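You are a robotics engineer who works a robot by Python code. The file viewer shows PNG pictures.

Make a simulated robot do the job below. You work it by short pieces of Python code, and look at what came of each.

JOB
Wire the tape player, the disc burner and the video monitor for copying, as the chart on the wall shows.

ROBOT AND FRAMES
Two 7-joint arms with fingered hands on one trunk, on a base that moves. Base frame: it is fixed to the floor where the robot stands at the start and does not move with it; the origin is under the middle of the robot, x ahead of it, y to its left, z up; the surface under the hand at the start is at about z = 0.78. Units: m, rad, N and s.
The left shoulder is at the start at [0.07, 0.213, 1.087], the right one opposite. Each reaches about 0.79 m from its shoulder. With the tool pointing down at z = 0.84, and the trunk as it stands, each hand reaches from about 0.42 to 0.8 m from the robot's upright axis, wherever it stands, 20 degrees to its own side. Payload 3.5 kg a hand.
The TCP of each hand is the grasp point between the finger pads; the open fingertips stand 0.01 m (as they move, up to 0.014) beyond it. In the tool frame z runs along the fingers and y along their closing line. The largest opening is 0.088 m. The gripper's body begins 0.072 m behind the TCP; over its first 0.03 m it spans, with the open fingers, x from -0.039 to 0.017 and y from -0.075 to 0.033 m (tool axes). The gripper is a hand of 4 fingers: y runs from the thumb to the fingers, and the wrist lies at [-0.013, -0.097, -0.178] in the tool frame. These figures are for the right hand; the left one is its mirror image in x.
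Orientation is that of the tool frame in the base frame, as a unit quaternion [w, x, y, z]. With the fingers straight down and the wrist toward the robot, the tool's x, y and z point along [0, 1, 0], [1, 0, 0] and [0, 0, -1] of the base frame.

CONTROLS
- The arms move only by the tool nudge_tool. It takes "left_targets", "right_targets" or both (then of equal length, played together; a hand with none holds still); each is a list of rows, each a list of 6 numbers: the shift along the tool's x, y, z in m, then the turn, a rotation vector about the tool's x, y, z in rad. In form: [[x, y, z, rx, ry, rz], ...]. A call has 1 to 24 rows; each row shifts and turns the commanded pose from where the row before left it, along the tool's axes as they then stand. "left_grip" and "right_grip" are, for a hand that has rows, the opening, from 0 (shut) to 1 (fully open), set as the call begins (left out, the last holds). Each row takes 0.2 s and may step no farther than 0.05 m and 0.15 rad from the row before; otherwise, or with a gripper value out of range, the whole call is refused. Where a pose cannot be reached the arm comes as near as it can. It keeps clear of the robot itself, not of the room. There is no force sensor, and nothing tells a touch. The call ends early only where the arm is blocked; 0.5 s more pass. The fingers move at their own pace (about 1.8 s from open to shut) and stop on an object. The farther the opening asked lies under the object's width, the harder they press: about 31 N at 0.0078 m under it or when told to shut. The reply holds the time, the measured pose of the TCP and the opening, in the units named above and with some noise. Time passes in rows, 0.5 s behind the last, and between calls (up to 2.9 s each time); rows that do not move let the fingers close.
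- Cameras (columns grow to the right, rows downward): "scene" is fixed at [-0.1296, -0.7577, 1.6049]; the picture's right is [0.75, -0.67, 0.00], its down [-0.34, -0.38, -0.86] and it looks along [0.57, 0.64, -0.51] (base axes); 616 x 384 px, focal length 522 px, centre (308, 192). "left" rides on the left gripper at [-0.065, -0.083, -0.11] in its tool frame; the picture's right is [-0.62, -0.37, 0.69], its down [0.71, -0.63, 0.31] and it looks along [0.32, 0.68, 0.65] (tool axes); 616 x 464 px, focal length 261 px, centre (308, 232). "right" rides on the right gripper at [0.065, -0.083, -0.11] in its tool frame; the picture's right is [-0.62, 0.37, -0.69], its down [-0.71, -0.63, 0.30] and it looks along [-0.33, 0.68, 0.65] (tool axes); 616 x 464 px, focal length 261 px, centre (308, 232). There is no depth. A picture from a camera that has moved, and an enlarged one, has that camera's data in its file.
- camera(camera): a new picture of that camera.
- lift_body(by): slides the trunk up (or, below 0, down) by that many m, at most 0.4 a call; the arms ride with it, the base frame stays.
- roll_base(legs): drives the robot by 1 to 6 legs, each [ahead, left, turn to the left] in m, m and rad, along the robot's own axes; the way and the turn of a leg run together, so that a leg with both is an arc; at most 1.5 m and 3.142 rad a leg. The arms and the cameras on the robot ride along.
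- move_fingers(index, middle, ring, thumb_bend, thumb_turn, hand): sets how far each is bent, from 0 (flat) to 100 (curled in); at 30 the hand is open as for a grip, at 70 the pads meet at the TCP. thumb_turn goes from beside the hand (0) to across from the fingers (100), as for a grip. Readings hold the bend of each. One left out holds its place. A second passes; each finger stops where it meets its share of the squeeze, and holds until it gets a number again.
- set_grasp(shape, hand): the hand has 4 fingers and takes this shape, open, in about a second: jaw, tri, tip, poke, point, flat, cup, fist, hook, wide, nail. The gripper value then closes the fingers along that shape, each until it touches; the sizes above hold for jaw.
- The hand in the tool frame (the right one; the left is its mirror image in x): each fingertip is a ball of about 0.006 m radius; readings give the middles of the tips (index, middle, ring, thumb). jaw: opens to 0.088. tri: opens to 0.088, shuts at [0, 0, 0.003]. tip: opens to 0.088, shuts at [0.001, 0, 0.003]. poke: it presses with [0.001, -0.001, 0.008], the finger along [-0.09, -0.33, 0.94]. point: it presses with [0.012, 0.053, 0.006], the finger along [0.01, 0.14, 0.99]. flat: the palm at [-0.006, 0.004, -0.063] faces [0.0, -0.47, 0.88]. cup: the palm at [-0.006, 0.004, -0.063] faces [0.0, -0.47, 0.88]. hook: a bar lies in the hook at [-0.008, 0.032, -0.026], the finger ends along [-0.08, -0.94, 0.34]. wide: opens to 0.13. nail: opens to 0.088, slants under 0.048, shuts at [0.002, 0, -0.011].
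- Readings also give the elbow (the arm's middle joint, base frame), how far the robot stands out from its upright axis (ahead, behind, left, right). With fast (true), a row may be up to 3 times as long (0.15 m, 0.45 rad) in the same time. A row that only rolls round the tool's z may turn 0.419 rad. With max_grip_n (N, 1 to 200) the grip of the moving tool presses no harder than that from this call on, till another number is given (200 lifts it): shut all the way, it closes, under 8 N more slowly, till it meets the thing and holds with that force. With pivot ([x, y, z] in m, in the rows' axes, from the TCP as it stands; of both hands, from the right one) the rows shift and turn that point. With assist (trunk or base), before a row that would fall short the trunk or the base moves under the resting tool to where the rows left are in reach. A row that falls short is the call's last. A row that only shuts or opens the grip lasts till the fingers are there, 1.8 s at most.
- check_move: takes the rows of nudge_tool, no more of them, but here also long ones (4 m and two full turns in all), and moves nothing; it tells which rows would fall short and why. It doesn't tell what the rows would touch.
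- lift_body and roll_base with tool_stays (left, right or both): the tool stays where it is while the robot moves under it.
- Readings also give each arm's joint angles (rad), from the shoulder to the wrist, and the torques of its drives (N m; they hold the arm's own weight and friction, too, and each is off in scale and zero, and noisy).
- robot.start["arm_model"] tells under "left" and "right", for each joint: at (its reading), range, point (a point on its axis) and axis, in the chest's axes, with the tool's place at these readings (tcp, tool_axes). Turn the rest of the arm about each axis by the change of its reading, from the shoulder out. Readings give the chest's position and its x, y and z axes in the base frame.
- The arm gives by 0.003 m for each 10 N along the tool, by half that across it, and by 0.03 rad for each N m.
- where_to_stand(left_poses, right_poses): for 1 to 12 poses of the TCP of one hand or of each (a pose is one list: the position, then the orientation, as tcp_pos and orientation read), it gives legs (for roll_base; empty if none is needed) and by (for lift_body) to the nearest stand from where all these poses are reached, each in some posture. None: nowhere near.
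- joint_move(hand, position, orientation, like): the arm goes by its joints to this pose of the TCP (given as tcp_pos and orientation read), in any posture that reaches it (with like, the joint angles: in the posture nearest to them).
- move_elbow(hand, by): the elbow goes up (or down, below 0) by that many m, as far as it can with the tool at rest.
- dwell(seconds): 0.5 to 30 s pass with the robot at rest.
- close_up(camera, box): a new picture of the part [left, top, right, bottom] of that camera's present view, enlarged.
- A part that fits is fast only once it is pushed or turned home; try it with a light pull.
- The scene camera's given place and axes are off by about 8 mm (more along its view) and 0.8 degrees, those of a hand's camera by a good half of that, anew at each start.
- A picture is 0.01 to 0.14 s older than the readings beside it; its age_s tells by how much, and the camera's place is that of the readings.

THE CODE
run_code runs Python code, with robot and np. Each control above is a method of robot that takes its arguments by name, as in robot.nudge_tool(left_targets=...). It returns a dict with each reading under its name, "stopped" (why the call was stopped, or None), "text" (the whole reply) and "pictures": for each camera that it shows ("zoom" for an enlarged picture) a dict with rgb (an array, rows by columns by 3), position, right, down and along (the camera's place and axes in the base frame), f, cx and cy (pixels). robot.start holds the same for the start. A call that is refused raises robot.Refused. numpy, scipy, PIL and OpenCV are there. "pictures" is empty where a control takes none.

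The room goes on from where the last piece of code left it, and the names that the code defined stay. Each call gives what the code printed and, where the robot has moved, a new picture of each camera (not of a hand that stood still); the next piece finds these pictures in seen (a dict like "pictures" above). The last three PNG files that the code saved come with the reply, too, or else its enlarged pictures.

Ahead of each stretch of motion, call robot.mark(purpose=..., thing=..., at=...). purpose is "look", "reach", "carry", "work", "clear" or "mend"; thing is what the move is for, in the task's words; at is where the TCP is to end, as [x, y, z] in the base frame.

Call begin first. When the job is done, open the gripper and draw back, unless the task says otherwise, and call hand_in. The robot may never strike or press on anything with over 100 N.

Request:
begin()

```text
The code runs in /workdir/runs/start0.
clock: 0.0
left_tcp_pos: [0.4005, 0.4092, 1.1172]
left_orientation: [-0.002, 0.707, 0.707, -0.001]
left_finger_gap: 0.0878
left_shape: jaw
left_bend: [30.0, 30.0, 30.0, 30.0, 97.0]
left_fingertips: [[-0.0045, 0.0493, 0.0024], [0.0093, 0.05, 0.0034], [0.0223, 0.0499, 0.0004], [-0.0002, -0.0498, 0.001]]
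left_joint angles: [2.964, -0.068, -1.063, 1.918, -0.899, -0.557, -0.278]
left_joint torques: [6.3, -4.09, -0.88, -5.09, -0.2, 0.33, 0.06]
left_elbow: [0.1376, 0.2183, 1.3776]
right_tcp_pos: [0.4623, -0.0777, 1.1285]
right_orientation: [-0.001, 0.707, 0.707, 0.0]
right_finger_gap: 0.0874
right_shape: jaw
right_bend: [30.0, 30.0, 30.0, 30.0, 97.0]
right_fingertips: [[0.0055, 0.0495, 0.0019], [-0.0086, 0.0503, 0.0024], [-0.0229, 0.0491, -0.0011], [0.0001, -0.05, 0.0005]]
right_joint angles: [2.957, 0.202, 0.785, 1.876, 0.796, -0.524, 0.019]
right_joint torques: [7.49, 0.72, 2.5, -4.94, 0.13, 0.5, 0.09]
right_elbow: [0.143, -0.2509, 1.372]
trunk travel left (down, up): [-0.65, 0.19]
robot x, y, heading: [-0.0013, 0.0035, 0.002]
stands out: [0.526, 0.265, 0.467, 0.317]
chest position: [0.0032, 0.0008, 1.0869]
chest axes: [[1.0, 0.0, -0.002], [0.0, 1.0, -0.0007], [0.002, 0.0007, 1.0]]
at 0 s; pictures: scene, right, left
```

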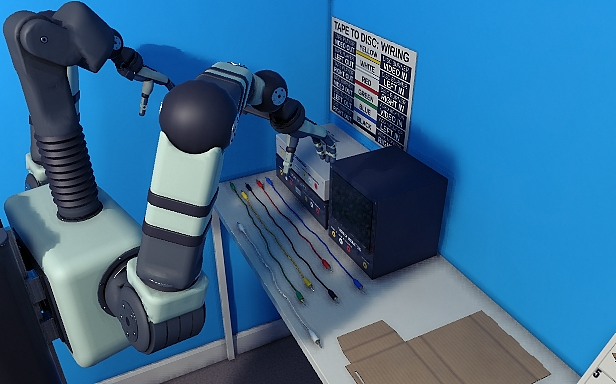

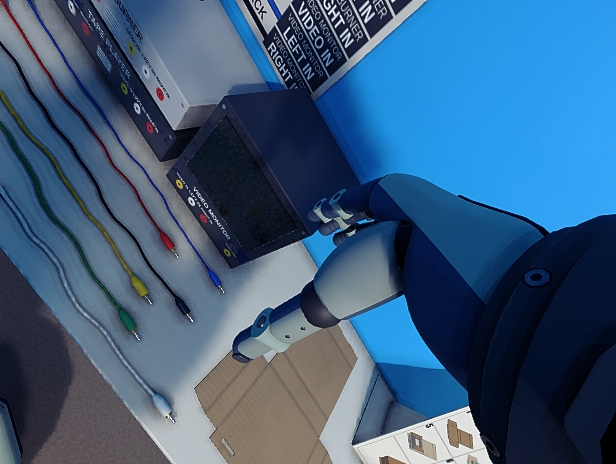

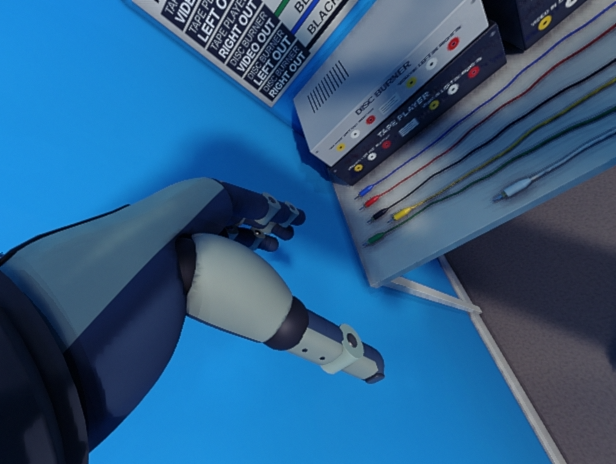

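```python
import numpy as np, json
from PIL import Image
print(robot.start.keys())
print(json.dumps(robot.start["arm_model"],default=str))
for k,p in robot.start['pictures'].items():
    print(k,{a:b for a,b in p.items() if a!='rgb'})
r=robot.close_up(camera="scene",box=[315,10,435,160])
print(r['text'])
print({a:b for a,b in r['pictures']['zoom'].items() if a!='rgb'}, r['pictures']['zoom']['rgb'].shape)
r=robot.close_up(camera="scene",box=[265,120,400,290])
r=robot.close_up(camera="scene",box=[215,165,375,360])
```

```text
dict_keys(['stopped', 'text', 'clock', 'left_tcp_pos', 'left_orientation', 'left_finger_gap', 'left_shape', 'left_bend', 'left_fingertips', 'left_joint angles', 'left_joint torques', 'left_elbow', 'right_tcp_pos', 'right_orientation', 'right_finger_gap', 'right_shape', 'right_bend', 'right_fingertips', 'right_joint angles', 'right_joint torques', 'right_elbow', 'trunk travel left (down, up)', 'robot x, y, heading', 'stands out', 'chest position', 'chest axes', 'pictures', 'arm_model'])
{"left": {"at": [2.96287, -0.06807, -1.06273, 1.91777, -0.89902, -0.55659, -0.27733], "range": [[-1.15192, 2.96706], [-0.40143, 2.56563], [-2.56563, 2.56563], [0.03491, 2.51327], [-1.46608, 1.46608], [-2.00713, 2.00713], [-3.00197, 3.00197]], "point": [[0.0678, 0.1446, 0.0004], [0.0678, 0.2121, 0.0004], [0.0833, 0.206, 0.0874], [0.1337, 0.2171, 0.2895], [0.2321, 0.4106, 0.2364], [0.2984, 0.4211, 0.2097], [0.3317, 0.4211, 0.1659]], "axis": [[0.0, -1.0, -0.0007], [-0.9844, -0.0001, 0.1758], [-0.1754, 0.0686, -0.9821], [-0.8542, 0.4853, 0.1865], [0.3314, 0.2318, 0.9146], [0.2182, -0.9619, 0.1648], [-0.6043, -0.0006, 0.7968]], "slides": [false, false, false, false, false, false, false], "tcp": [0.3959, 0.4086, 0.0322], "tool_axes": [[0.0, 1.0, 0.0007], [1.0, 0.0, 0.0031],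 [0.0031, 0.0007, -1.0]]}, "right": {"at": [2.95606, 0.20211, 0.78557, 1.87605, 0.79622, -0.52377, 0.01937], "range": [[-1.15192, 2.96706], [-0.40143, 2.56563], [-2.56563, 2.56563], [0.03491, 2.51327], [-1.46608, 1.46608], [-2.00713, 2.00713], [-3.00197, 3.00197]], "point": [[0.0678, -0.1462, 0.0002], [0.0678, -0.2137, 0.0001], [0.0836, -0.2315, 0.0854], [0.1414, -0.2531, 0.2847], [0.2931, -0.0928, 0.2495], [0.3597, -0.0921, 0.2215], [0.393, -0.0921, 0.1777]], "axis": [[0.0, -1.0, -0.0007], [0.9832, 0.0001, -0.1825], [0.1787, -0.2014, 0.9631], [-0.6694, 0.6925, 0.2691], [-0.3872, -0.0161, -0.9218], [0.0151, -0.9998, 0.0112], [0.6046, 0.0002, -0.7965]], "slides": [false, false, false, false, false, false, false], "tcp": [0.4573, -0.0794, 0.044], "tool_axes": [[0.0004, 1.0, 0.0006], [1.0, -0.0004, 0.0035], [0.0035, 0.0006, -1.0]]}}
scene {'position': array([-0.1296, -0.7577,  1.6049]), 'right': array([ 0.7461, -0.6659,  0.    ]), 'down': array([-0.3414, -0.3826, -0.8585]), 'along': array([ 0.5717,  0.6405, -0.5128]), 'f': 522.4, 'cx': 308.0, 'cy': 192.0, 'age_s': 0.03}
right {'position': array([ 0.3788, -0.0117,  1.2389]), 'right': array([ 0.369 , -0.6194,  0.693 ]), 'down': array([-0.6305, -0.7146, -0.303 ]), 'along': array([ 0.683 , -0.3251, -0.6541]), 'f': 261.0, 'cx': 308.0, 'cy': 232.0, 'age_s': 0.021}
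left {'position': array([0.3168, 0.3436, 1.2258]), 'right': array([-0.3696, -0.6203, -0.6919]), 'down': array([-0.6309,  0.7141, -0.3033]), 'along': array([ 0.6822,  0.3244, -0.6553]), 'f': 261.0, 'cx': 308.0, 'cy': 232.0, 'age_s': 0.025}
2.56 times; it has an f, cx and cy of its own
{'position': array([-0.1296, -0.7577,  1.6049]), 'right': array([ 0.7461, -0.6659,  0.    ]), 'down': array([-0.3414, -0.3826, -0.8585]), 'along': array([ 0.5717,  0.6405, -0.5128]), 'f': 1337.4, 'cx': 136.5, 'cy': 465.9, 'age_s': 0.03} (384, 616, 3)
at 0 s; pictures: 002_zoom.png, 003_zoom.png, 004_zoom.png
```

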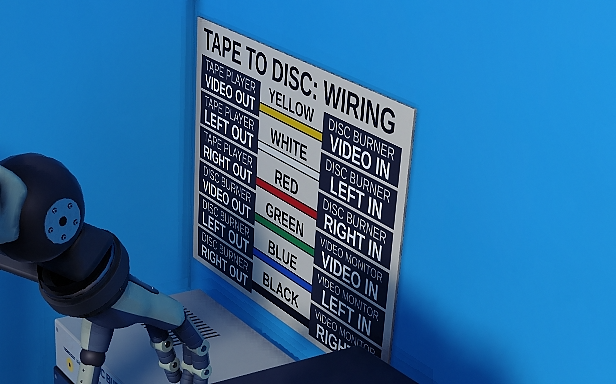

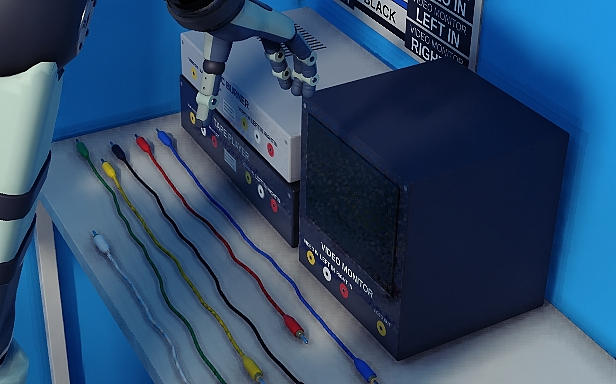

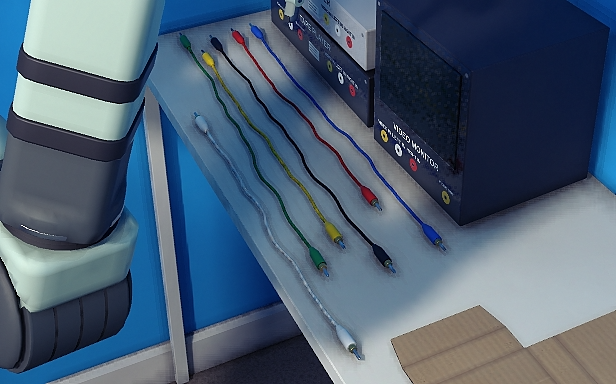

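```python
r=robot.close_up(camera="left",box=[320,90,420,190]);
z=r['pictures']['zoom']; print(z['rgb'].shape, z['f'])
r=robot.close_up(camera="left",box=[390,20,500,125])
r=robot.close_up(camera="right",box=[160,160,260,270])
```

```text
(464, 616, 3) 1211.0
at 0 s; pictures: 005_zoom.png, 006_zoom.png, 007_zoom.png
```

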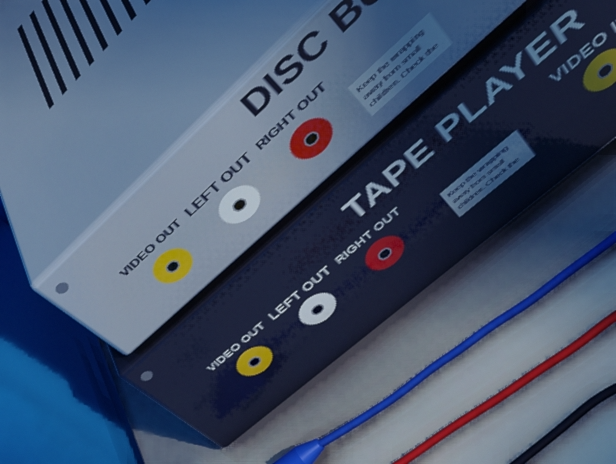

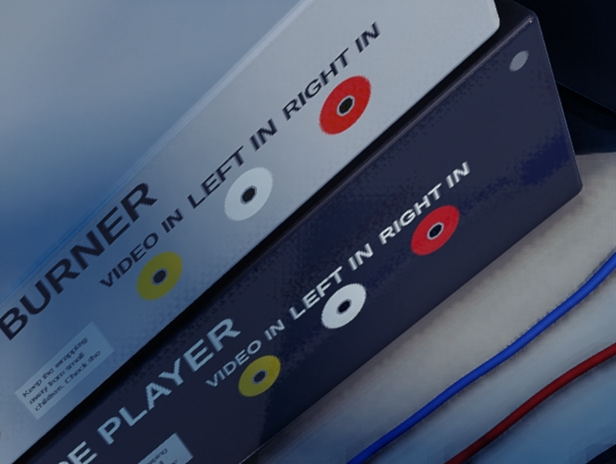

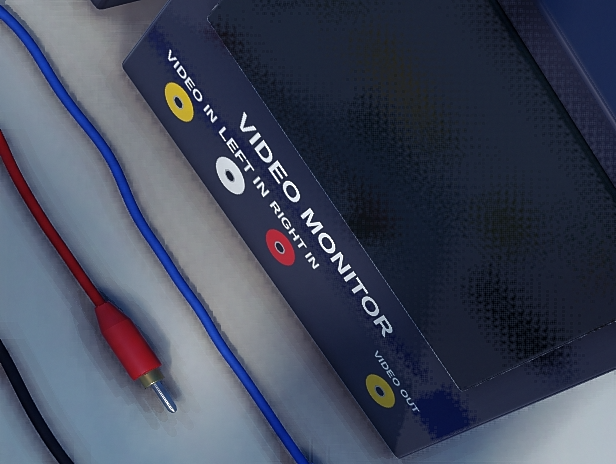

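```python
import pickle, os
print(os.getcwd(), os.listdir('.'))
Z={}
def cu(name,cam,box):
    r=robot.close_up(camera=cam,box=box); Z[name]=r['pictures']['zoom']; return Z[name]
cu('ch1','scene',[325,15,425,85]);cu('ch2','scene',[325,80,425,150]);cu('ch3','right',[225,0,400,130])
```

```text
/workdir/runs/start0 ['now.json', '.link', '.new', '.mark', '.shown', 'printed.txt', 'pics']
at 0 s; pictures: 008_zoom.png, 009_zoom.png, 010_zoom.png
```

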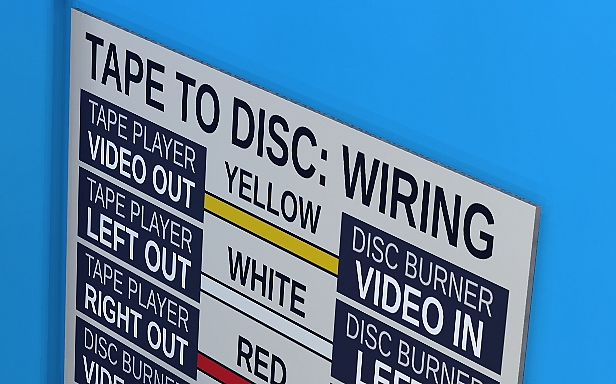

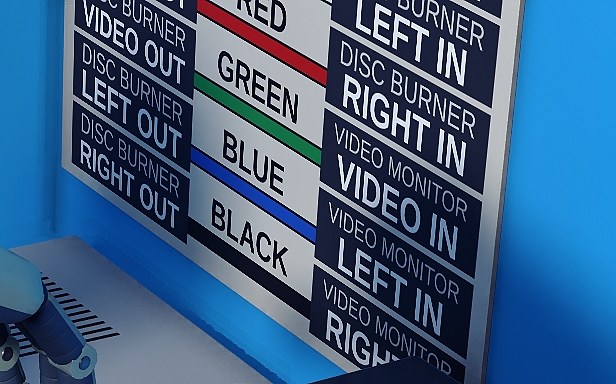

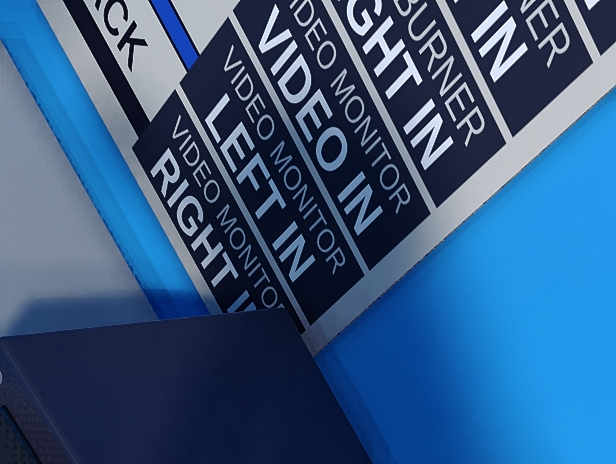

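```python
cu('r_in','right',[105,25,185,140]);cu('r_out','right',[40,0,140,75]);cu('s_a','scene',[268,150,348,225])
```

```text
at 0 s; pictures: 011_zoom.png, 012_zoom.png, 013_zoom.png
```

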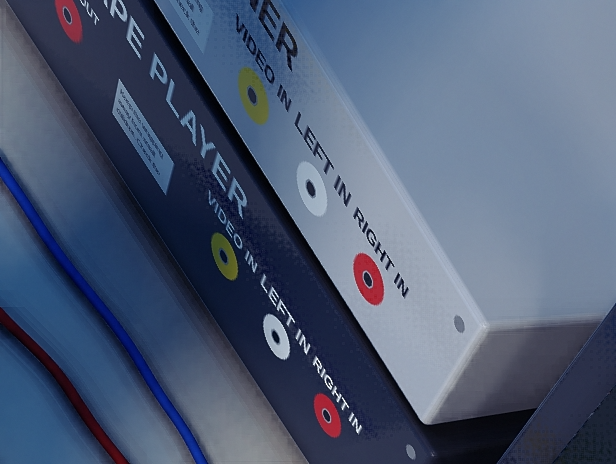

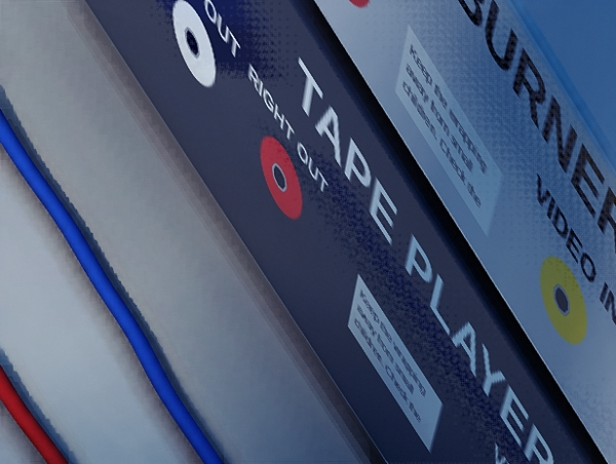

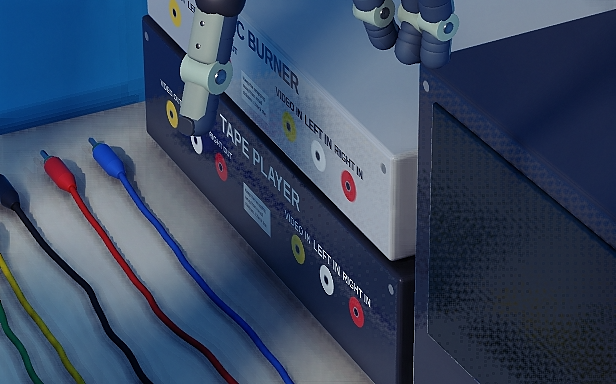

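```python
cu('s_b','scene',[315,215,395,280]);cu('l_m','left',[515,0,616,75]);cu('l_mon','right',[165,170,245,265])
```

```text
at 0 s; pictures: 014_zoom.png, 015_zoom.png, 016_zoom.png
```

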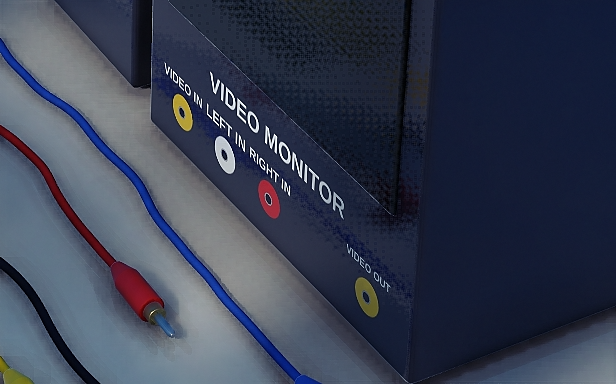

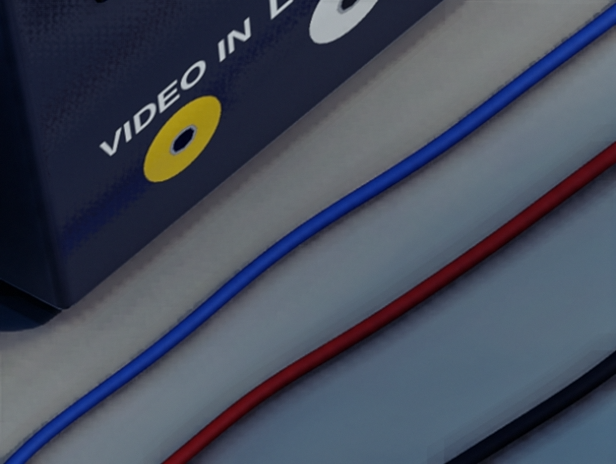

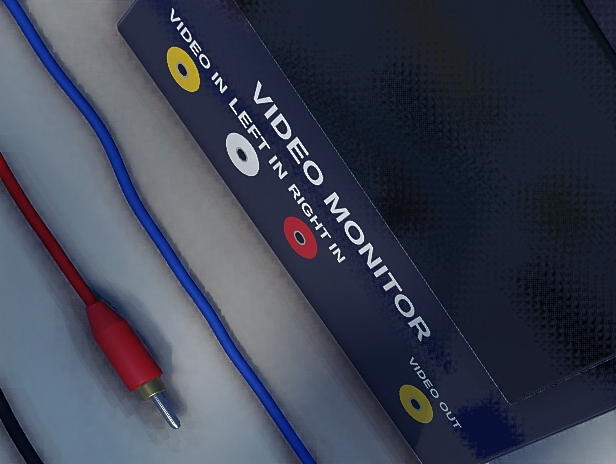

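```python
cu('l_p','left',[345,170,445,255]);cu('r_p','right',[105,225,235,350]);cu('s_p','scene',[220,170,290,240])
```

```text
at 0 s; pictures: 017_zoom.png, 018_zoom.png, 019_zoom.png
```

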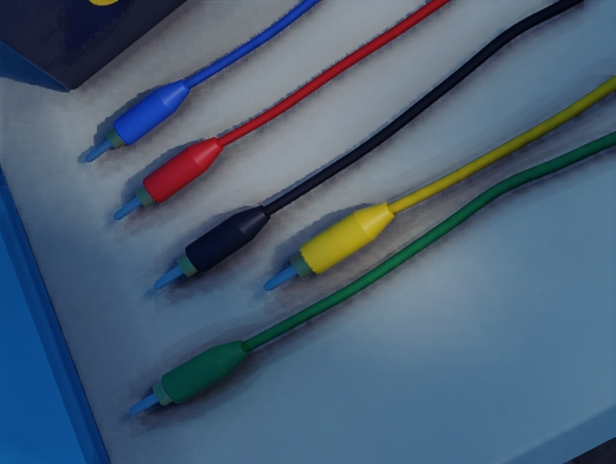

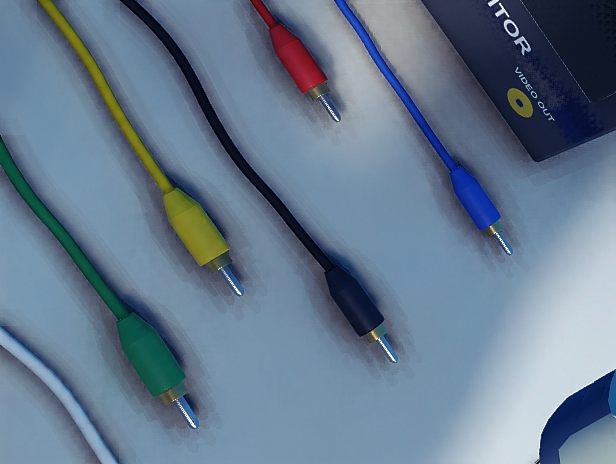

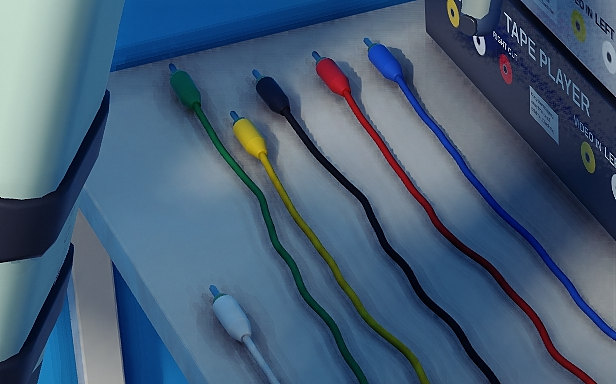

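```python
cu('l_out','left',[320,90,420,190]);cu('l_in','left',[390,20,500,125])
cu('r_w','right',[130,370,200,440]);cu('l_w','left',[480,160,550,220]);cu('s_w','scene',[285,270,375,355])
def ray(p,u,v):
    d=p['along']+p['right']*(u-p['cx'])/p['f']+p['down']*(v-p['cy'])/p['f']
    return np.array(p['position']),d/np.linalg.norm(d)
def tri(obs):
    A=np.zeros((3,3));b=np.zeros(3);rs=[]
    for n,u,v in obs:
        o,d=ray(Z[n] if isinstance(n,str) else n,u,v);M=np.eye(3)-np.outer(d,d);A+=M;b+=M@o;rs.append((o,d))
    x=np.linalg.solve(A,b)
    return x,[round(float(np.linalg.norm(np.cross(x-o,d)))*1000,1) for o,d in rs]
def proj(p,X):
    d=np.array(X)-p['position'];z=d@p['along']
    return np.array([p['cx']+p['f']*(d@p['right'])/z,p['cy']+p['f']*(d@p['down'])/z])
def onz(n,u,v,z):
    o,d=ray(Z[n] if isinstance(n,str) else n,u,v);return o+d*(z-o[2])/d[2]
OBS={
'B_vin':[('l_in',160.5,276),('r_in',252,95),('s_a',289,126)],
'B_lin':[('l_in',249,194),('r_in',311,188),('s_a',318,155)],
'B_rin':[('l_in',345.5,105.5),('r_in',368,279),('s_a',348,185)],
'T_vin':[('l_in',259.5,377),('r_in',224,256),('s_a',298,249)],
'T_lin':[('l_in',344,306),('r_in',275.5,337),('s_a',326.5,280)],
'T_rin':[('l_in',435.5,230.5),('r_in',327,415),('s_a',356,312)],
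'T_rout':[('l_out',384.5,253.5),('r_out',280,177),('s_a',221,166)],
'T_lout':[('l_out',318,309),('r_out',193,43)],
'T_vout':[('l_out',254.5,361),('s_a',172,113)],
'B_vout':[('l_out',173,266),('s_a',174,11)],
'M_vin':[('l_m',183,139),('l_mon',182.5,69),('s_b',182,112)],
'M_lin':[('l_mon',242,154),('s_b',224.5,155)],
'M_rin':[('l_mon',299.5,237),('s_b',269,199)],
'M_vout':[('l_mon',415.5,404),('s_b',366.5,297)],
'blueL':[('l_p',83,160),('s_p',365,39)],
'redL':[('l_p',115,218),('s_p',314,52)],
'blackL':[('l_p',154,288),('s_p',253,71)],
'yelL':[('l_p',264,289),('s_p',232,112)],
'greenL':[('l_p',130,413),('s_p',171,64)],
'redR':[('l_mon',178,428),('s_b',173,336)],
}
np.set_printoptions(precision=4,suppress=True,linewidth=160)
for k,o in OBS.items(): print(k,*tri(o))
```

```text
B_vin [0.7055 0.2028 0.9009] [3.1, 6.9, 6.3]
B_lin [0.696  0.1685 0.9014] [3.2, 7.1, 6.2]
B_rin [0.6866 0.1344 0.9017] [3.4, 7.3, 6.1]
T_vin [0.7036 0.1933 0.828 ] [3.8, 7.0, 6.1]
T_lin [0.6938 0.1588 0.8285] [3.8, 7.3, 6.1]
T_rin [0.6844 0.1247 0.8288] [4.2, 7.7, 6.0]
T_rout [0.7307 0.2918 0.8273] [3.6, 6.0, 6.3]
T_lout [0.7306 0.3255 0.8335] [1.7, 1.7]
T_vout [0.7544 0.3598 0.8233] [4.1, 4.1]
B_vout [0.7521 0.3511 0.8965] [3.5, 3.5]
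M_vin [0.6545 0.0294 0.8175] [5.3, 8.8, 6.0]
M_lin [0.6614 0.004  0.8005] [2.7, 2.7]
M_rin [ 0.6531 -0.0315  0.8007] [2.7, 2.7]
M_vout [ 0.6352 -0.1055  0.8015] [2.3, 2.3]
blueL [0.7348 0.4185 0.7884] [4.1, 4.1]
redL [0.7011 0.4242 0.7892] [5.3, 5.3]
blackL [0.6623 0.4305 0.789 ] [5.2, 5.2]
yelL [0.6258 0.4004 0.7896] [5.4, 5.4]
greenL [0.6307 0.4681 0.7892] [6.2, 6.2]
redR [ 0.5767 -0.0519  0.7803] [2.6, 2.6]
at 0 s; pictures: 022_zoom.png, 023_zoom.png, 024_zoom.png
```

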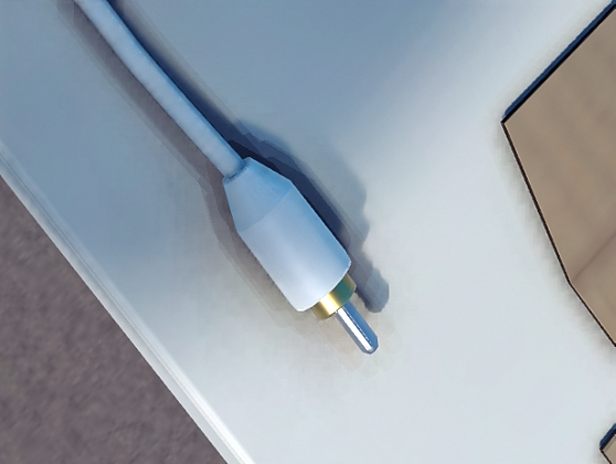

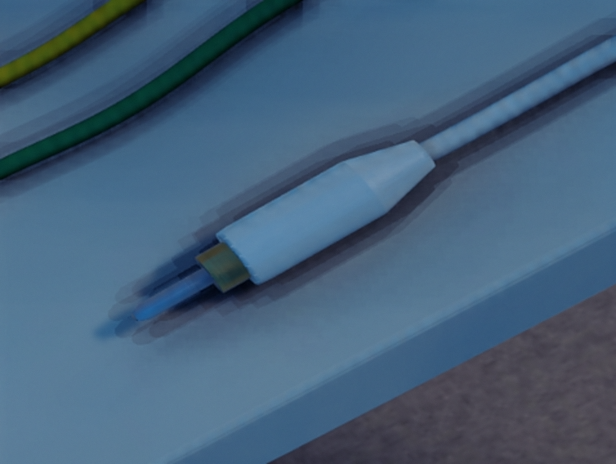

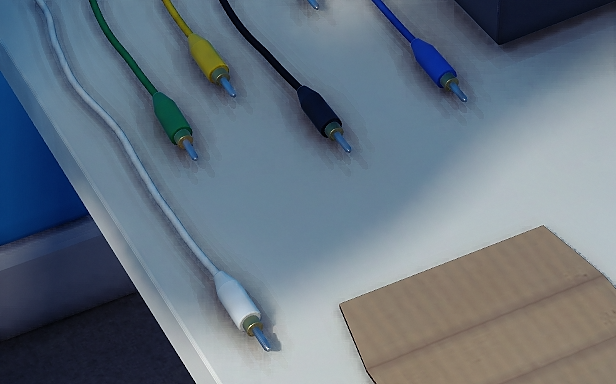

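```python
Z['S0']=robot.start['pictures']['scene'];Z['L0']=robot.start['pictures']['left'];Z['R0']=robot.start['pictures']['right']
cu('s_floor','scene',[130,180,330,384]);cu('l_floor','left',[340,200,600,464]);cu('l_corner','left',[230,40,400,240])
```

```text
at 0 s; pictures: 025_zoom.png, 026_zoom.png, 027_zoom.png
```

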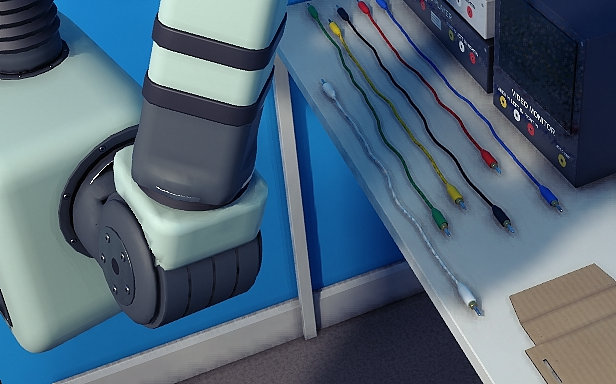

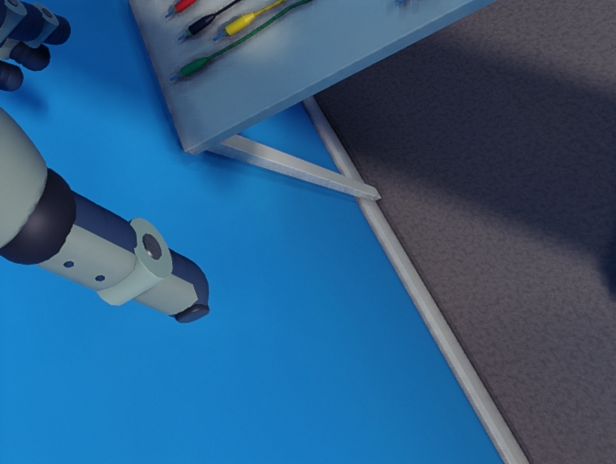

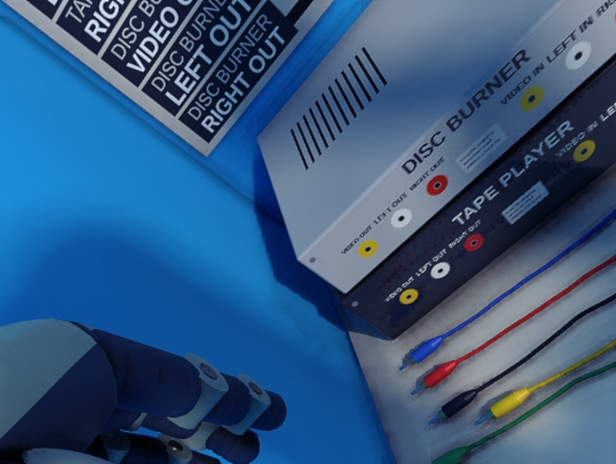

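```python
from scipy.optimize import least_squares
from scipy.spatial.transform import Rotation as Rot
OBS.update({
'blueR':[('r_p',510,253),('s_w',466,101)],'blackR':[('r_p',395,361),('s_w',350,151)],'yelR':[('r_p',241,294),('s_w',234,96)],
'greenR':[('r_p',196,428),('s_w',196,159)],'whiteR':[('r_w',372,352),('s_w',269,350)],'whiteL':[('l_w',135,318),('s_p',211,287)],
'chartBL':[('l_corner',209,156),('ch2',62,167)],'card':[('r_w',502,123),('s_w',339,304)],
'monBR':[('r_p',537,162),('s_w',499,44)],'bscrew':[('r_in',459,324),('s_a',383,168)],
'tscrew':[('r_in',411,452),('s_a',391,288),('l_in',519,61)],'tscrewL':[('l_out',147,376),('s_a',146,37)],
'foot':[('l_floor',380,197),('s_floor',316,336)]})
def camof(p):
    pos=p['position']
    return 'scene' if pos[2]>1.5 else ('left' if pos[1]>0.2 else 'right')
names=list(OBS); X0=np.array([tri(OBS[k])[0] for k in names])
ci={'scene':0,'left':1,'right':2}
def corr(p,c):
    B=np.array([p['right'],p['down'],p['along']]).T
    U,_,Vt=np.linalg.svd(B);B=U@Vt
    B2=B@Rot.from_rotvec(c[3:6]).as_matrix()
    q=dict(p);q['position']=p['position']+B@c[:3];q['right'],q['down'],q['along']=B2.T
    return q
def res(x):
    C=x[:18].reshape(3,6);X=x[18:].reshape(-1,3);r=[]
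    for k,P in zip(names,X):
        for n,u,v in OBS[k]:
            p=Z[n];s=1.0 if '_' in k else 2.5
            r+=list((proj(corr(p,C[ci[camof(p)]]),P)-[u,v])/s)
    r+=list(C[0]/np.array([.005,.005,.008,.008,.008,.008]))
    for j in(1,2): r+=list(C[j]/np.array([.003,.003,.004,.005,.005,.005]))
    D=dict(zip(names,X))
    tz=[D[k][2] for k in names if k[-1] in 'LR' and k[0].islower() and k[:3] not in('cha','mon','tsc')]
    r+=list((np.array(tz)-np.mean(tz))/.001)
    for pre in 'TBM':
        zz=np.array([D[k][2] for k in names if k.startswith(pre+'_')]);r+=list((zz-zz.mean())/.0003)
    r.append(D['foot'][2]/.005)
    return np.array(r)
s=least_squares(res,np.r_[np.zeros(18),X0.ravel()],x_scale=0.001)
C0=s.x[:18].reshape(3,6);D=dict(zip(names,s.x[18:].reshape(-1,3)));print(C0,s.cost,len(s.fun))
d=D['T_vout']-D['T_rin'];th=-np.arctan2(d[0],d[1]);print('yawT',np.degrees(th))
d=D['B_vout']-D['B_rin'];print('yawB',-np.degrees(np.arctan2(d[0],d[1])))
d=D['M_vin']-D['M_vout'];print('yawM',-np.degrees(np.arctan2(d[0],d[1])))
RT=Rot.from_rotvec([0,0,th]).as_matrix()
for k in names: print(k,D[k],RT.T@D[k])
Lc=lambda n:corr(Z[n],C0[ci[camof(Z[n])]])
zt=D['card'][2]
print('table corner',RT.T@onz(Lc('l_floor'),184,151,0.78),RT.T@onz(Lc('l_floor'),130,5,0.78),RT.T@onz(Lc('l_floor'),470,0,0.78))
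for z in(0.08,0.1,0.12):print('skirt top',z,RT.T@onz(Lc('l_floor'),360,205,z),RT.T@onz(Lc('l_floor'),503,460,z),RT.T@onz(Lc('s_floor'),298,299,z),RT.T@onz(Lc('s_floor'),60,382,z))
print('skirt bottom',RT.T@onz(Lc('l_floor'),382,205,0),RT.T@onz(Lc('l_floor'),531,460,0),RT.T@onz(Lc('s_floor'),302,334,0),RT.T@onz(Lc('s_floor'),170,382,0))
```

```text
[[-0.0008 -0.005   0.0011 -0.0042 -0.0061 -0.0052]
 [-0.0005  0.002   0.0092 -0.0023 -0.008   0.0044]
 [ 0.0027  0.0045 -0.0028 -0.0011 -0.001   0.0007]] 13.875796994889923 195
yawT -15.042066124052663
yawB -14.924704011198644
yawM -12.876844614498665
B_vin [0.7065 0.2101 0.8962] [0.6278 0.3863 0.8962]
B_lin [0.6974 0.1757 0.8963] [0.628  0.3507 0.8963]
B_rin [0.6883 0.1413 0.8962] [0.628  0.3151 0.8962]
T_vin [0.705  0.2006 0.8225] [0.6288 0.3767 0.8225]
T_lin [0.6956 0.166  0.8226] [0.6287 0.3408 0.8226]
T_rin [0.6864 0.1315 0.8226] [0.6287 0.3051 0.8226]
T_rout [0.7314 0.2994 0.8225] [0.6286 0.479  0.8225]
T_lout [0.7405 0.3337 0.8225] [0.6285 0.5145 0.8225]
T_vout [0.75   0.3684 0.8226] [0.6287 0.5505 0.8226]
B_vout [0.7463 0.359  0.8963] [0.6276 0.5404 0.8963]
M_vin [0.6566 0.0352 0.8109] [0.625  0.2044 0.8109]
M_lin [0.6487 0.0004 0.8108] [0.6264 0.1688 0.8108]
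M_rin [ 0.6409 -0.0343  0.8108] [0.6278 0.1332 0.8108]
M_vout [ 0.6241 -0.1069  0.8108] [0.6305 0.0587 0.8108]
blueL [0.7309 0.4267 0.7881] [0.5951 0.6017 0.7881]
redL [0.6976 0.4325 0.7881] [0.5614 0.5987 0.7881]
blackL [0.6593 0.4388 0.788 ] [0.5228 0.5949 0.788 ]
yelL [0.6235 0.4092 0.7879] [0.4959 0.557  0.7879]
greenL [0.6276 0.4761 0.7879] [0.4825 0.6227 0.7879]
redR [ 0.5673 -0.054   0.7882] [0.5618 0.0951 0.7882]
blueR [ 0.5739 -0.1563  0.788 ] [ 0.5948 -0.002   0.788 ]
blackR [ 0.5036 -0.1435  0.7881] [ 0.5236 -0.0079  0.7881]
yelR [ 0.4876 -0.0754  0.788 ] [0.4905 0.0537 0.788 ]
greenR [ 0.4423 -0.0976  0.7881] [0.4525 0.0206 0.7881]
whiteR [ 0.3865 -0.2114  0.788 ] [ 0.4281 -0.1038  0.788 ]
whiteL [0.5162 0.2749 0.7878] [0.4271 0.3994 0.7878]
chartBL [0.9785 0.3944 0.958 ] [0.8426 0.6348 0.958 ]
card [ 0.4322 -0.2098  0.7841] [ 0.4718 -0.0904  0.7841]
monBR [ 0.6185 -0.1382  0.7893] [0.6332 0.027  0.7893]
bscrew [0.6779 0.1037 0.9271] [0.6277 0.276  0.9271]
tscrew [0.6763 0.0941 0.8595] [0.6287 0.2664 0.8595]
tscrewL [0.759  0.4032 0.8586] [0.6284 0.5863 0.8586]
foot [0.5776 0.4898 0.0017] [0.4307 0.623  0.0017]
table corner [0.4024 0.6411 0.78  ] [0.6214 0.6425 0.78  ] [0.4027 0.3617 0.78  ]
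skirt top 0.08 [0.4088 0.6513 0.08  ] [-0.0033  0.6519  0.08  ] [0.4205 0.6672 0.08  ] [-0.0451  0.6673  0.08  ]
skirt top 0.1 [0.4055 0.6473 0.1   ] [0.0006 0.6478 0.1   ] [0.416  0.6485 0.1   ] [-0.0435  0.6486  0.1   ]
skirt top 0.12 [0.4022 0.6432 0.12  ] [0.0046 0.6438 0.12  ] [0.4114 0.6298 0.12  ] [-0.042   0.6299  0.12  ]
skirt bottom [0.4071 0.6276 0.    ] [-0.0217  0.6297  0.    ] [0.4155 0.6464 0.    ] [0.1432 0.6464 0.    ]
at 0 s; pictures: none, as the robot has not moved
```

```python
import time
def seg(n,pts,z=0.788):
    P=[RT.T@onz(Lc(n),u,v,z) for u,v in pts]
    print(n,[round(np.linalg.norm(p-P[0])*1000,1) for p in P],P[0],P[-1]);return P
seg('l_w',[(135,318),(208,272),(237,259),(367,188),(428,152)])
seg('r_w',[(372,352),(337,306),(325,287),(268,205),(236,168)])
def wid(n,a,b,X):
    p=Lc(n);o,d1=ray(p,*a);_,d2=ray(p,*b);return np.linalg.norm(d1-d2)*np.linalg.norm(RT@np.array(X)-o)*1000
print('body',wid('l_w',(217,234),(258,284),[.427,.38,.788]),wid('r_w',(299,310),(351,263),[.428,-.085,.788]),wid('r_w',(238,234),(292,185),[.428,-.06,.788]))
print('pin',wid('r_w',(350,335),(364,322),[.428,-.1,.788]),'cable',wid('r_w',(180,130),(197,116),[.428,-.03,.783]))
AM=robot.start['arm_model']
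def fk(h,q,full=False):
    m=AM[h];R=np.eye(3);p=np.zeros(3);pts=[];axs=[]
    for i in range(7):
        a=np.array(m['axis'][i]);a=a/np.linalg.norm(a);c=np.array(m['point'][i])
        pts.append(R@c+p);axs.append(R@a)
        Ri=Rot.from_rotvec(a*(q[i]-m['at'][i])).as_matrix()
        p=p+R@(c-Ri@c);R=R@Ri
    T=R@np.array(m['tcp'])+p;A=R@np.array(m['tool_axes']).T
    return (T,A,np.array(pts),np.array(axs)) if full else (T,A)
def toolR(h,yaw,al,ph,pitch=0):
    # table frame; yaw of the plug, tilt back al, roll ph (thumb side up); degrees
    y,a,p=np.radians([yaw,al,ph]);s=1 if h=='left' else -1
    f=np.array([np.cos(y),np.sin(y),0]);l=np.array([-np.sin(y),np.cos(y),0]);u=np.array([0,0,1.])
    Rp=Rot.from_rotvec(-l*np.radians(pitch)).as_matrix();f=Rp@f;u=Rp@u
    Rr=Rot.from_rotvec(f*p*s).as_matrix();l=Rr@l;u=Rr@u
    return np.array([s*(np.cos(a)*f+np.sin(a)*u),-s*l,np.sin(a)*f-np.cos(a)*u]).T
print(toolR('left',0,30,20),np.linalg.det(toolR('right',0,30,20)))
def ik(h,P,R,q0,w=0.02):
    lo,hi=np.array(AM[h]['range']).T
    q=np.array(q0,float)
    for it in range(60):
        T,A,pts,axs=fk(h,q,True)
        e=np.r_[P-T,0.3*Rot.from_matrix(R@A.T).as_rotvec()]
        if np.linalg.norm(e)<2e-4:break
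        J=np.vstack([np.cross(axs,T-pts).T,0.3*axs.T])
        dq=J.T@np.linalg.solve(J@J.T+1e-4*np.eye(6),e)
        dq*=min(1,0.3/np.abs(dq).max())
        q=np.clip(q+dq,lo,hi)
    return q,np.linalg.norm(e)
```

```text
l_w [np.float64(0.0), np.float64(13.8), np.float64(18.6), np.float64(40.7), np.float64(50.8)] [0.427  0.3995 0.788 ] [0.4271 0.3486 0.788 ]
r_w [np.float64(0.0), np.float64(12.9), np.float64(17.9), np.float64(39.8), np.float64(50.4)] [ 0.4281 -0.1038  0.788 ] [ 0.4286 -0.0534  0.788 ]
body 11.646242637451534 11.27092949809521 11.589737196409834
pin 3.0893285993810973 cable 3.489040805419592
[[ 0.866  -0.      0.5   ]
 [-0.171  -0.9397  0.2962]
 [ 0.4698 -0.342  -0.8138]] 0.9999999999999998
at 0 s; pictures: none, as the robot has not moved
```

```python
cu('s_hand','scene',[240,60,350,185]);cu('s_lhand','scene',[100,35,185,125])
S=Lc('s_hand')
for nm,X in [('cam',Z['R0']['position']),('tcp',robot.start['right_tcp_pos'])]:print(nm,proj(S,X))
S=Lc('s_lhand')
for nm,X in [('cam',Z['L0']['position']),('tcp',robot.start['left_tcp_pos'])]:print(nm,proj(S,X))
```

```text
cam [162.9925 162.9569]
tcp [341.7509 322.5975]
cam [259.4437 187.215 ]
tcp [377.2395 308.1471]
at 0 s; pictures: 028_zoom.png, 029_zoom.png
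```

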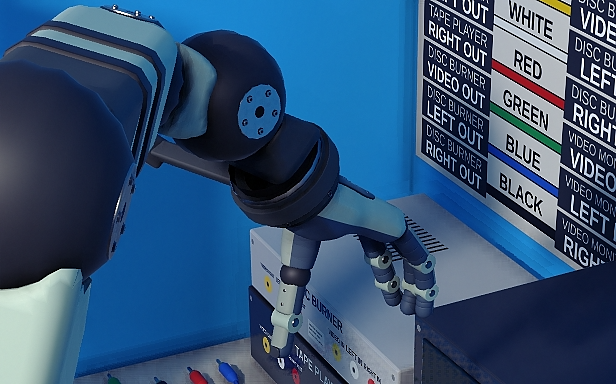

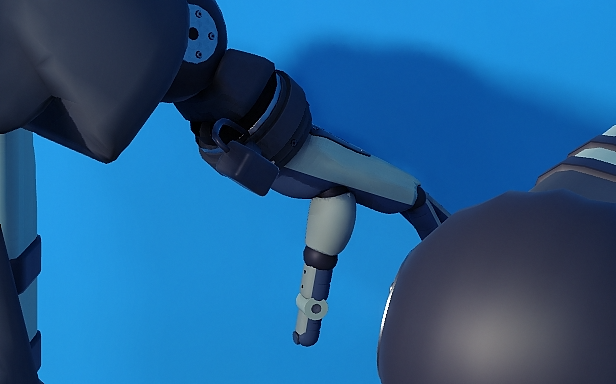

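```python
AL=40
GL={'red':(0.561,0.569),'blue':(0.595,0.572),'black':(0.523,0.565),'yel':(0.496,0.527),'green':(0.482,0.593),'white':(0.427,0.370)}
GR={'red':(0.562,0.125),'blue':(0.595,0.028),'black':(0.524,0.022),'yel':(0.49,0.084),'green':(0.4525,0.051),'white':(0.428,-0.074)}
poses={'left':[('g'+k,np.array([*v,.788]),toolR('left',90,AL,0)) for k,v in GL.items()]+
 [('Tr',np.array([.608,.479,.8226]),toolR('left',0,AL,10)),('Tv',np.array([.608,.5505,.8226]),toolR('left',0,AL,25)),('Bv',np.array([.608,.54,.896]),toolR('left',0,AL,25)),('Ml',np.array([.608,.169,.811]),toolR('left',0,AL,15))],
 'right':[('g'+k,np.array([*v,.788]),toolR('right',-90,AL,0)) for k,v in GR.items()]+
 [('Bvi',np.array([.608,.386,.896]),toolR('right',0,AL,10)),('Mv',np.array([.608,.204,.811]),toolR('right',0,AL,5)),('Mr',np.array([.608,.133,.811]),toolR('right',0,AL,5)),('Bl',np.array([.608,.505,.896]),toolR('right',0,AL,5))]}
def path_ik(h,q,P,R,n=6):
    T,A=fk(h,q);rv=Rot.from_matrix(R@A.T).as_rotvec()
    for i in range(1,n+1):
        q,e=ik(h,T+(P-T)*i/n,Rot.from_rotvec(rv*i/n).as_matrix()@A,q)
    return q,e
def evalstand(nb,tb,zc,hd=0,v=False):
    c=np.array([nb,tb,zc]);Rb=Rot.from_rotvec([0,0,np.radians(hd)]).as_matrix();out=[]
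    for h in poses:
        lo,hi=np.array(AM[h]['range']).T
        for nm,P,R in poses[h]:
            q,e=path_ik(h,AM[h]['at'],Rb.T@(P-c),Rb.T@R)
            _,_,pts,_=fk(h,q,True);m=np.minimum(q-lo,hi-q)
            out.append((e,m.min()))
            if v:print(h,nm,round(e,4),np.round(q,2),'elb',np.round(Rb@pts[3]+c,2),'j5',np.round(Rb@pts[4]+c,2),'wr',np.round(Rb@pts[5]+c,2))
    return np.array(out)
for st in [(0.12,0.22,1.087),(0.12,0.22,1.2),(0.16,0.25,1.087)]:
    print(st);evalstand(*st,v=True)
```

```text
(0.12, 0.22, 1.087)
left gred 0.0002 [ 2.03 -0.4  -0.25  2.19  0.45  0.62  0.3 ] elb [0.45 0.32 1.18] j5 [0.46 0.41 0.98] wr [0.46 0.46 0.93]
left gblue 0.0001 [ 2.02 -0.4  -0.31  2.07  0.36  0.53  0.21] elb [0.45 0.32 1.18] j5 [0.49 0.42 0.98] wr [0.5  0.47 0.93]
left gblack 0.0002 [ 2.02 -0.4  -0.17  2.32  0.61  0.71  0.45] elb [0.45 0.32 1.18] j5 [0.43 0.4  0.97] wr [0.43 0.46 0.93]
left gyel 0.0002 [ 2.01 -0.4   0.08  2.41  0.95  0.65  0.7 ] elb [0.44 0.31 1.18] j5 [0.39 0.36 0.97] wr [0.4  0.42 0.93]
left ggreen 0.0002 [ 1.9  -0.4  -0.27  2.43  0.67  0.9   0.6 ] elb [0.46 0.32 1.15] j5 [0.4  0.42 0.96] wr [0.39 0.49 0.93]
left gwhite 0.0616 [ 1.92 -0.4   0.82  2.36  1.47  0.08  1.01] elb [0.44 0.3  1.16] j5 [0.32 0.23 0.99] wr [0.35 0.28 0.94]
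left Tr 0.0 [ 2.16  0.12 -0.57  2.   -1.11  0.18 -2.2 ] elb [0.44 0.48 1.23] j5 [0.48 0.59 1.04] wr [0.5  0.55 0.98]
left Tv 0.0001 [ 2.15  0.05 -0.71  1.98 -1.03  0.19 -2.25] elb [0.45 0.47 1.23] j5 [0.48 0.6  1.06] wr [0.5  0.58 0.99]
left Bv 0.0001 [ 2.35 -0.06 -0.79  2.05 -1.07  0.04 -2.16] elb [0.41 0.44 1.28] j5 [0.47 0.59 1.13] wr [0.5  0.57 1.07]
left Ml 0.0002 [ 2.28 -0.4   0.4   1.88 -0.05  0.38 -1.36] elb [0.41 0.31 1.24] j5 [0.49 0.24 1.04] wr [0.5  0.23 0.98]
right gred 0.0002 [ 1.92 -0.4   0.74  1.77  1.44  0.16  0.29] elb [0.44 0.14 1.16] j5 [0.43 0.27 0.98] wr [0.47 0.23 0.93]
right gblue 0.0002 [ 2.08 -0.39  0.36  1.94  0.99  0.22  0.31] elb [0.44 0.13 1.19] j5 [0.47 0.18 0.98] wr [0.5  0.13 0.93]
right gblack 0.0002 [ 2.07 -0.4   0.49  2.2   1.18  0.29  0.59] elb [0.43 0.13 1.19] j5 [0.4  0.18 0.98] wr [0.43 0.13 0.93]
right gyel 0.0119 [ 1.95 -0.4   0.76  2.14  1.47  0.16  0.67] elb [0.44 0.14 1.17] j5 [0.36 0.23 0.98] wr [0.4  0.19 0.93]
right ggreen 0.0276 [ 1.94 -0.4   0.74  2.35  1.47  0.17  0.91] elb [0.44 0.14 1.16] j5 [0.33 0.2  0.98] wr [0.36 0.15 0.93]
right gwhite 0.0498 [ 1.77 -0.4   0.27  2.51  1.47  0.58  1.3 ] elb [0.46 0.13 1.11] j5 [0.32 0.1  0.94] wr [0.35 0.04 0.92]
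right Bvi 0.0002 [ 2.36 -0.4   0.74  1.64  0.22  0.13 -1.25] elb [0.39 0.14 1.26] j5 [0.47 0.28 1.11] wr [0.5  0.32 1.06]
right Mv 0.0 [ 2.1   0.15  0.46  2.04 -0.15  0.48 -1.9 ] elb [ 0.45 -0.03  1.21] j5 [0.5  0.08 1.02] wr [0.5  0.12 0.96]
right Mr 0.0 [ 2.1   0.44  0.4   2.1  -0.19  0.39 -2.17] elb [ 0.44 -0.11  1.2 ] j5 [0.49 0.   1.02] wr [0.5  0.05 0.96]
right Bl 0.041 [ 1.79 -0.4   1.34  1.07  0.76  0.26 -1.85] elb [0.44 0.15 1.14] j5 [0.5  0.36 1.11] wr [0.53 0.4  1.05]
(0.12, 0.22, 1.2)
left gred 0.0001 [ 1.6  -0.4  -0.32  1.89  0.61  0.61  0.5 ] elb [0.46 0.33 1.18] j5 [0.46 0.4  0.97] wr [0.46 0.46 0.93]
left gblue 0.0002 [ 1.6  -0.4  -0.39  1.78  0.49  0.53  0.41] elb [0.46 0.33 1.18] j5 [0.49 0.41 0.98] wr [0.5  0.47 0.93]
left gblack 0.0001 [ 1.57 -0.4  -0.24  2.    0.77  0.69  0.64] elb [0.46 0.32 1.17] j5 [0.42 0.4  0.97] wr [0.43 0.46 0.93]
left gyel 0.0002 [ 1.57 -0.4  -0.04  2.06  1.04  0.66  0.78] elb [0.46 0.32 1.17] j5 [0.39 0.36 0.96] wr [0.4  0.42 0.93]
left ggreen 0.0002 [ 1.45 -0.4  -0.32  2.09  0.87  0.82  0.85] elb [0.46 0.33 1.14] j5 [0.38 0.42 0.95] wr [0.39 0.49 0.93]
left gwhite 0.0874 [ 1.45 -0.4   0.49  1.98  1.47  0.31  0.96] elb [0.45 0.3  1.14] j5 [0.33 0.23 0.97] wr [0.35 0.29 0.92]
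left Tr 0.0 [ 1.81  0.22 -0.42  1.76 -1.06  0.32 -2.26] elb [0.47 0.51 1.24] j5 [0.49 0.59 1.04] wr [0.5  0.55 0.98]
left Tv 0.0 [ 1.82  0.15 -0.56  1.77 -0.96  0.37 -2.26] elb [0.47 0.49 1.25] j5 [0.49 0.61 1.06] wr [0.5  0.58 0.99]
left Bv 0.0 [ 2.04  0.06 -0.65  1.94 -1.    0.28 -2.25] elb [0.46 0.47 1.31] j5 [0.48 0.59 1.13] wr [0.5  0.57 1.07]
left Ml 0.0002 [ 1.87 -0.4   0.31  1.66 -0.01  0.52 -1.49] elb [0.45 0.31 1.25] j5 [0.5  0.24 1.05] wr [0.5  0.23 0.98]
right gred 0.0014 [ 1.49 -0.4   0.62  1.4   1.47  0.39  0.21] elb [0.45 0.14 1.16] j5 [0.45 0.28 0.98] wr [0.47 0.23 0.93]
right gblue 0.0002 [ 1.66 -0.4   0.23  1.62  1.05  0.33  0.3 ] elb [0.46 0.13 1.2 ] j5 [0.47 0.18 0.98] wr [0.5  0.13 0.93]
right gblack 0.0002 [ 1.62 -0.4   0.33  1.85  1.26  0.43  0.57] elb [0.46 0.13 1.19] j5 [0.41 0.18 0.97] wr [0.43 0.13 0.93]
right gyel 0.0289 [ 1.52 -0.4   0.53  1.78  1.47  0.36  0.63] elb [0.45 0.14 1.16] j5 [0.38 0.23 0.97] wr [0.4  0.18 0.93]
right ggreen 0.047 [ 1.49 -0.4   0.45  1.96  1.47  0.38  0.87] elb [0.45 0.13 1.15] j5 [0.35 0.2  0.97] wr [0.36 0.14 0.93]
right gwhite 0.0002 [ 1.38 -0.4   0.08  2.2   1.47  0.66  1.18] elb [0.45 0.12 1.12] j5 [0.31 0.1  0.95] wr [0.33 0.03 0.93]
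right Bvi 0.0002 [ 1.96 -0.4   0.71  1.52  0.3   0.34 -1.46] elb [0.44 0.14 1.28] j5 [0.49 0.29 1.12] wr [0.5  0.32 1.06]
right Mv 0.0 [ 1.78  0.    0.28  1.79 -0.39  0.58 -1.99] elb [0.48 0.01 1.23] j5 [0.51 0.08 1.02] wr [0.5  0.12 0.96]
right Mr 0.0 [ 1.75  0.3   0.29  1.85 -0.46  0.46 -2.28] elb [ 0.47 -0.07  1.22] j5 [ 0.5  -0.    1.01] wr [0.5  0.05 0.96]
right Bl 0.0381 [ 1.38 -0.4   1.35  0.94  0.59  0.47 -2.22] elb [0.44 0.15 1.15] j5 [0.51 0.35 1.1 ] wr [0.52 0.4  1.04]
(0.16, 0.25, 1.087)
left gred 0.0001 [ 2.04 -0.4  -0.03  2.33  0.76  0.64  0.52] elb [0.48 0.35 1.19] j5 [0.46 0.4  0.97] wr [0.46 0.46 0.93]
left gblue 0.0002 [ 2.06 -0.4  -0.1   2.22  0.6   0.58  0.37] elb [0.48 0.35 1.19] j5 [0.49 0.41 0.98] wr [0.5  0.47 0.93]
left gblack 0.0001 [ 1.97 -0.4   0.07  2.45  1.    0.69  0.78] elb [0.49 0.34 1.17] j5 [0.42 0.39 0.96] wr [0.43 0.46 0.93]
left gyel 0.0052 [ 1.91 -0.4   0.32  2.51  1.33  0.55  1.03] elb [0.49 0.34 1.15] j5 [0.38 0.36 0.96] wr [0.4  0.42 0.93]
left ggreen 0.0306 [ 1.75 -0.4  -0.02  2.51  1.29  0.84  1.19] elb [0.5  0.35 1.11] j5 [0.38 0.41 0.93] wr [0.4  0.48 0.92]
left gwhite 0.1078 [ 1.91 -0.4   0.96  2.35  1.47 -0.07  1.12] elb [0.48 0.32 1.16] j5 [0.34 0.24 1.  ] wr [0.37 0.28 0.95]
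left Tr 0.0 [ 2.2   0.09 -0.54  2.21 -1.11  0.27 -2.34] elb [0.48 0.5  1.24] j5 [0.48 0.59 1.04] wr [0.5  0.55 0.98]
left Tv 0.0001 [ 2.2   0.01 -0.68  2.19 -1.03  0.27 -2.37] elb [0.48 0.48 1.24] j5 [0.48 0.61 1.06] wr [0.5  0.58 0.99]
left Bv 0.0001 [ 2.42 -0.12 -0.77  2.27 -1.06  0.11 -2.26] elb [0.44 0.45 1.3 ] j5 [0.47 0.59 1.13] wr [0.5  0.57 1.07]
left Ml 0.0002 [ 2.29 -0.4   0.6   1.94  0.16  0.44 -1.28] elb [0.44 0.33 1.24] j5 [0.49 0.24 1.04] wr [0.5  0.23 0.98]
right gred 0.0002 [ 1.96 -0.4   0.74  2.01  1.44  0.17  0.51] elb [0.48 0.17 1.17] j5 [0.43 0.27 0.98] wr [0.47 0.23 0.93]
right gblue 0.0 [ 2.09 -0.38  0.35  2.13  1.02  0.33  0.45] elb [0.48 0.15 1.2 ] j5 [0.47 0.18 0.98] wr [0.5  0.13 0.93]
right gblack 0.0002 [ 2.01 -0.4   0.48  2.38  1.28  0.38  0.81] elb [0.48 0.16 1.18] j5 [0.4  0.18 0.97] wr [0.43 0.13 0.93]
right gyel 0.0318 [ 1.93 -0.4   0.75  2.35  1.47  0.16  0.92] elb [0.48 0.17 1.16] j5 [0.37 0.23 0.98] wr [0.4  0.18 0.93]
right ggreen 0.0675 [ 1.86 -0.4   0.72  2.51  1.47  0.17  1.2 ] elb [0.49 0.17 1.14] j5 [0.34 0.2  0.98] wr [0.37 0.15 0.93]
right gwhite 0.154 [ 1.36 -0.4  -0.07  2.51  1.47  0.63  1.92] elb [0.49 0.15 1.  ] j5 [0.31 0.08 0.88] wr [0.34 0.01 0.88]
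right Bvi 0.0001 [ 2.47 -0.36  0.77  1.88  0.21  0.25 -1.19] elb [0.41 0.16 1.29] j5 [0.48 0.29 1.12] wr [0.5  0.32 1.06]
right Mv 0.0 [ 2.09  0.33  0.48  2.22 -0.13  0.58 -2.07] elb [ 0.49 -0.05  1.21] j5 [0.51 0.07 1.02] wr [0.5  0.12 0.96]
right Mr 0.0 [ 2.11  0.65  0.4   2.26 -0.15  0.43 -2.36] elb [ 0.45 -0.13  1.19] j5 [ 0.49 -0.    1.01] wr [0.5  0.05 0.96]
right Bl 0.0063 [ 2.02 -0.4   1.18  1.42  0.66  0.27 -1.48] elb [0.47 0.18 1.19] j5 [0.48 0.38 1.11] wr [0.51 0.42 1.05]
at 0 s; pictures: none, as the robot has not moved
```

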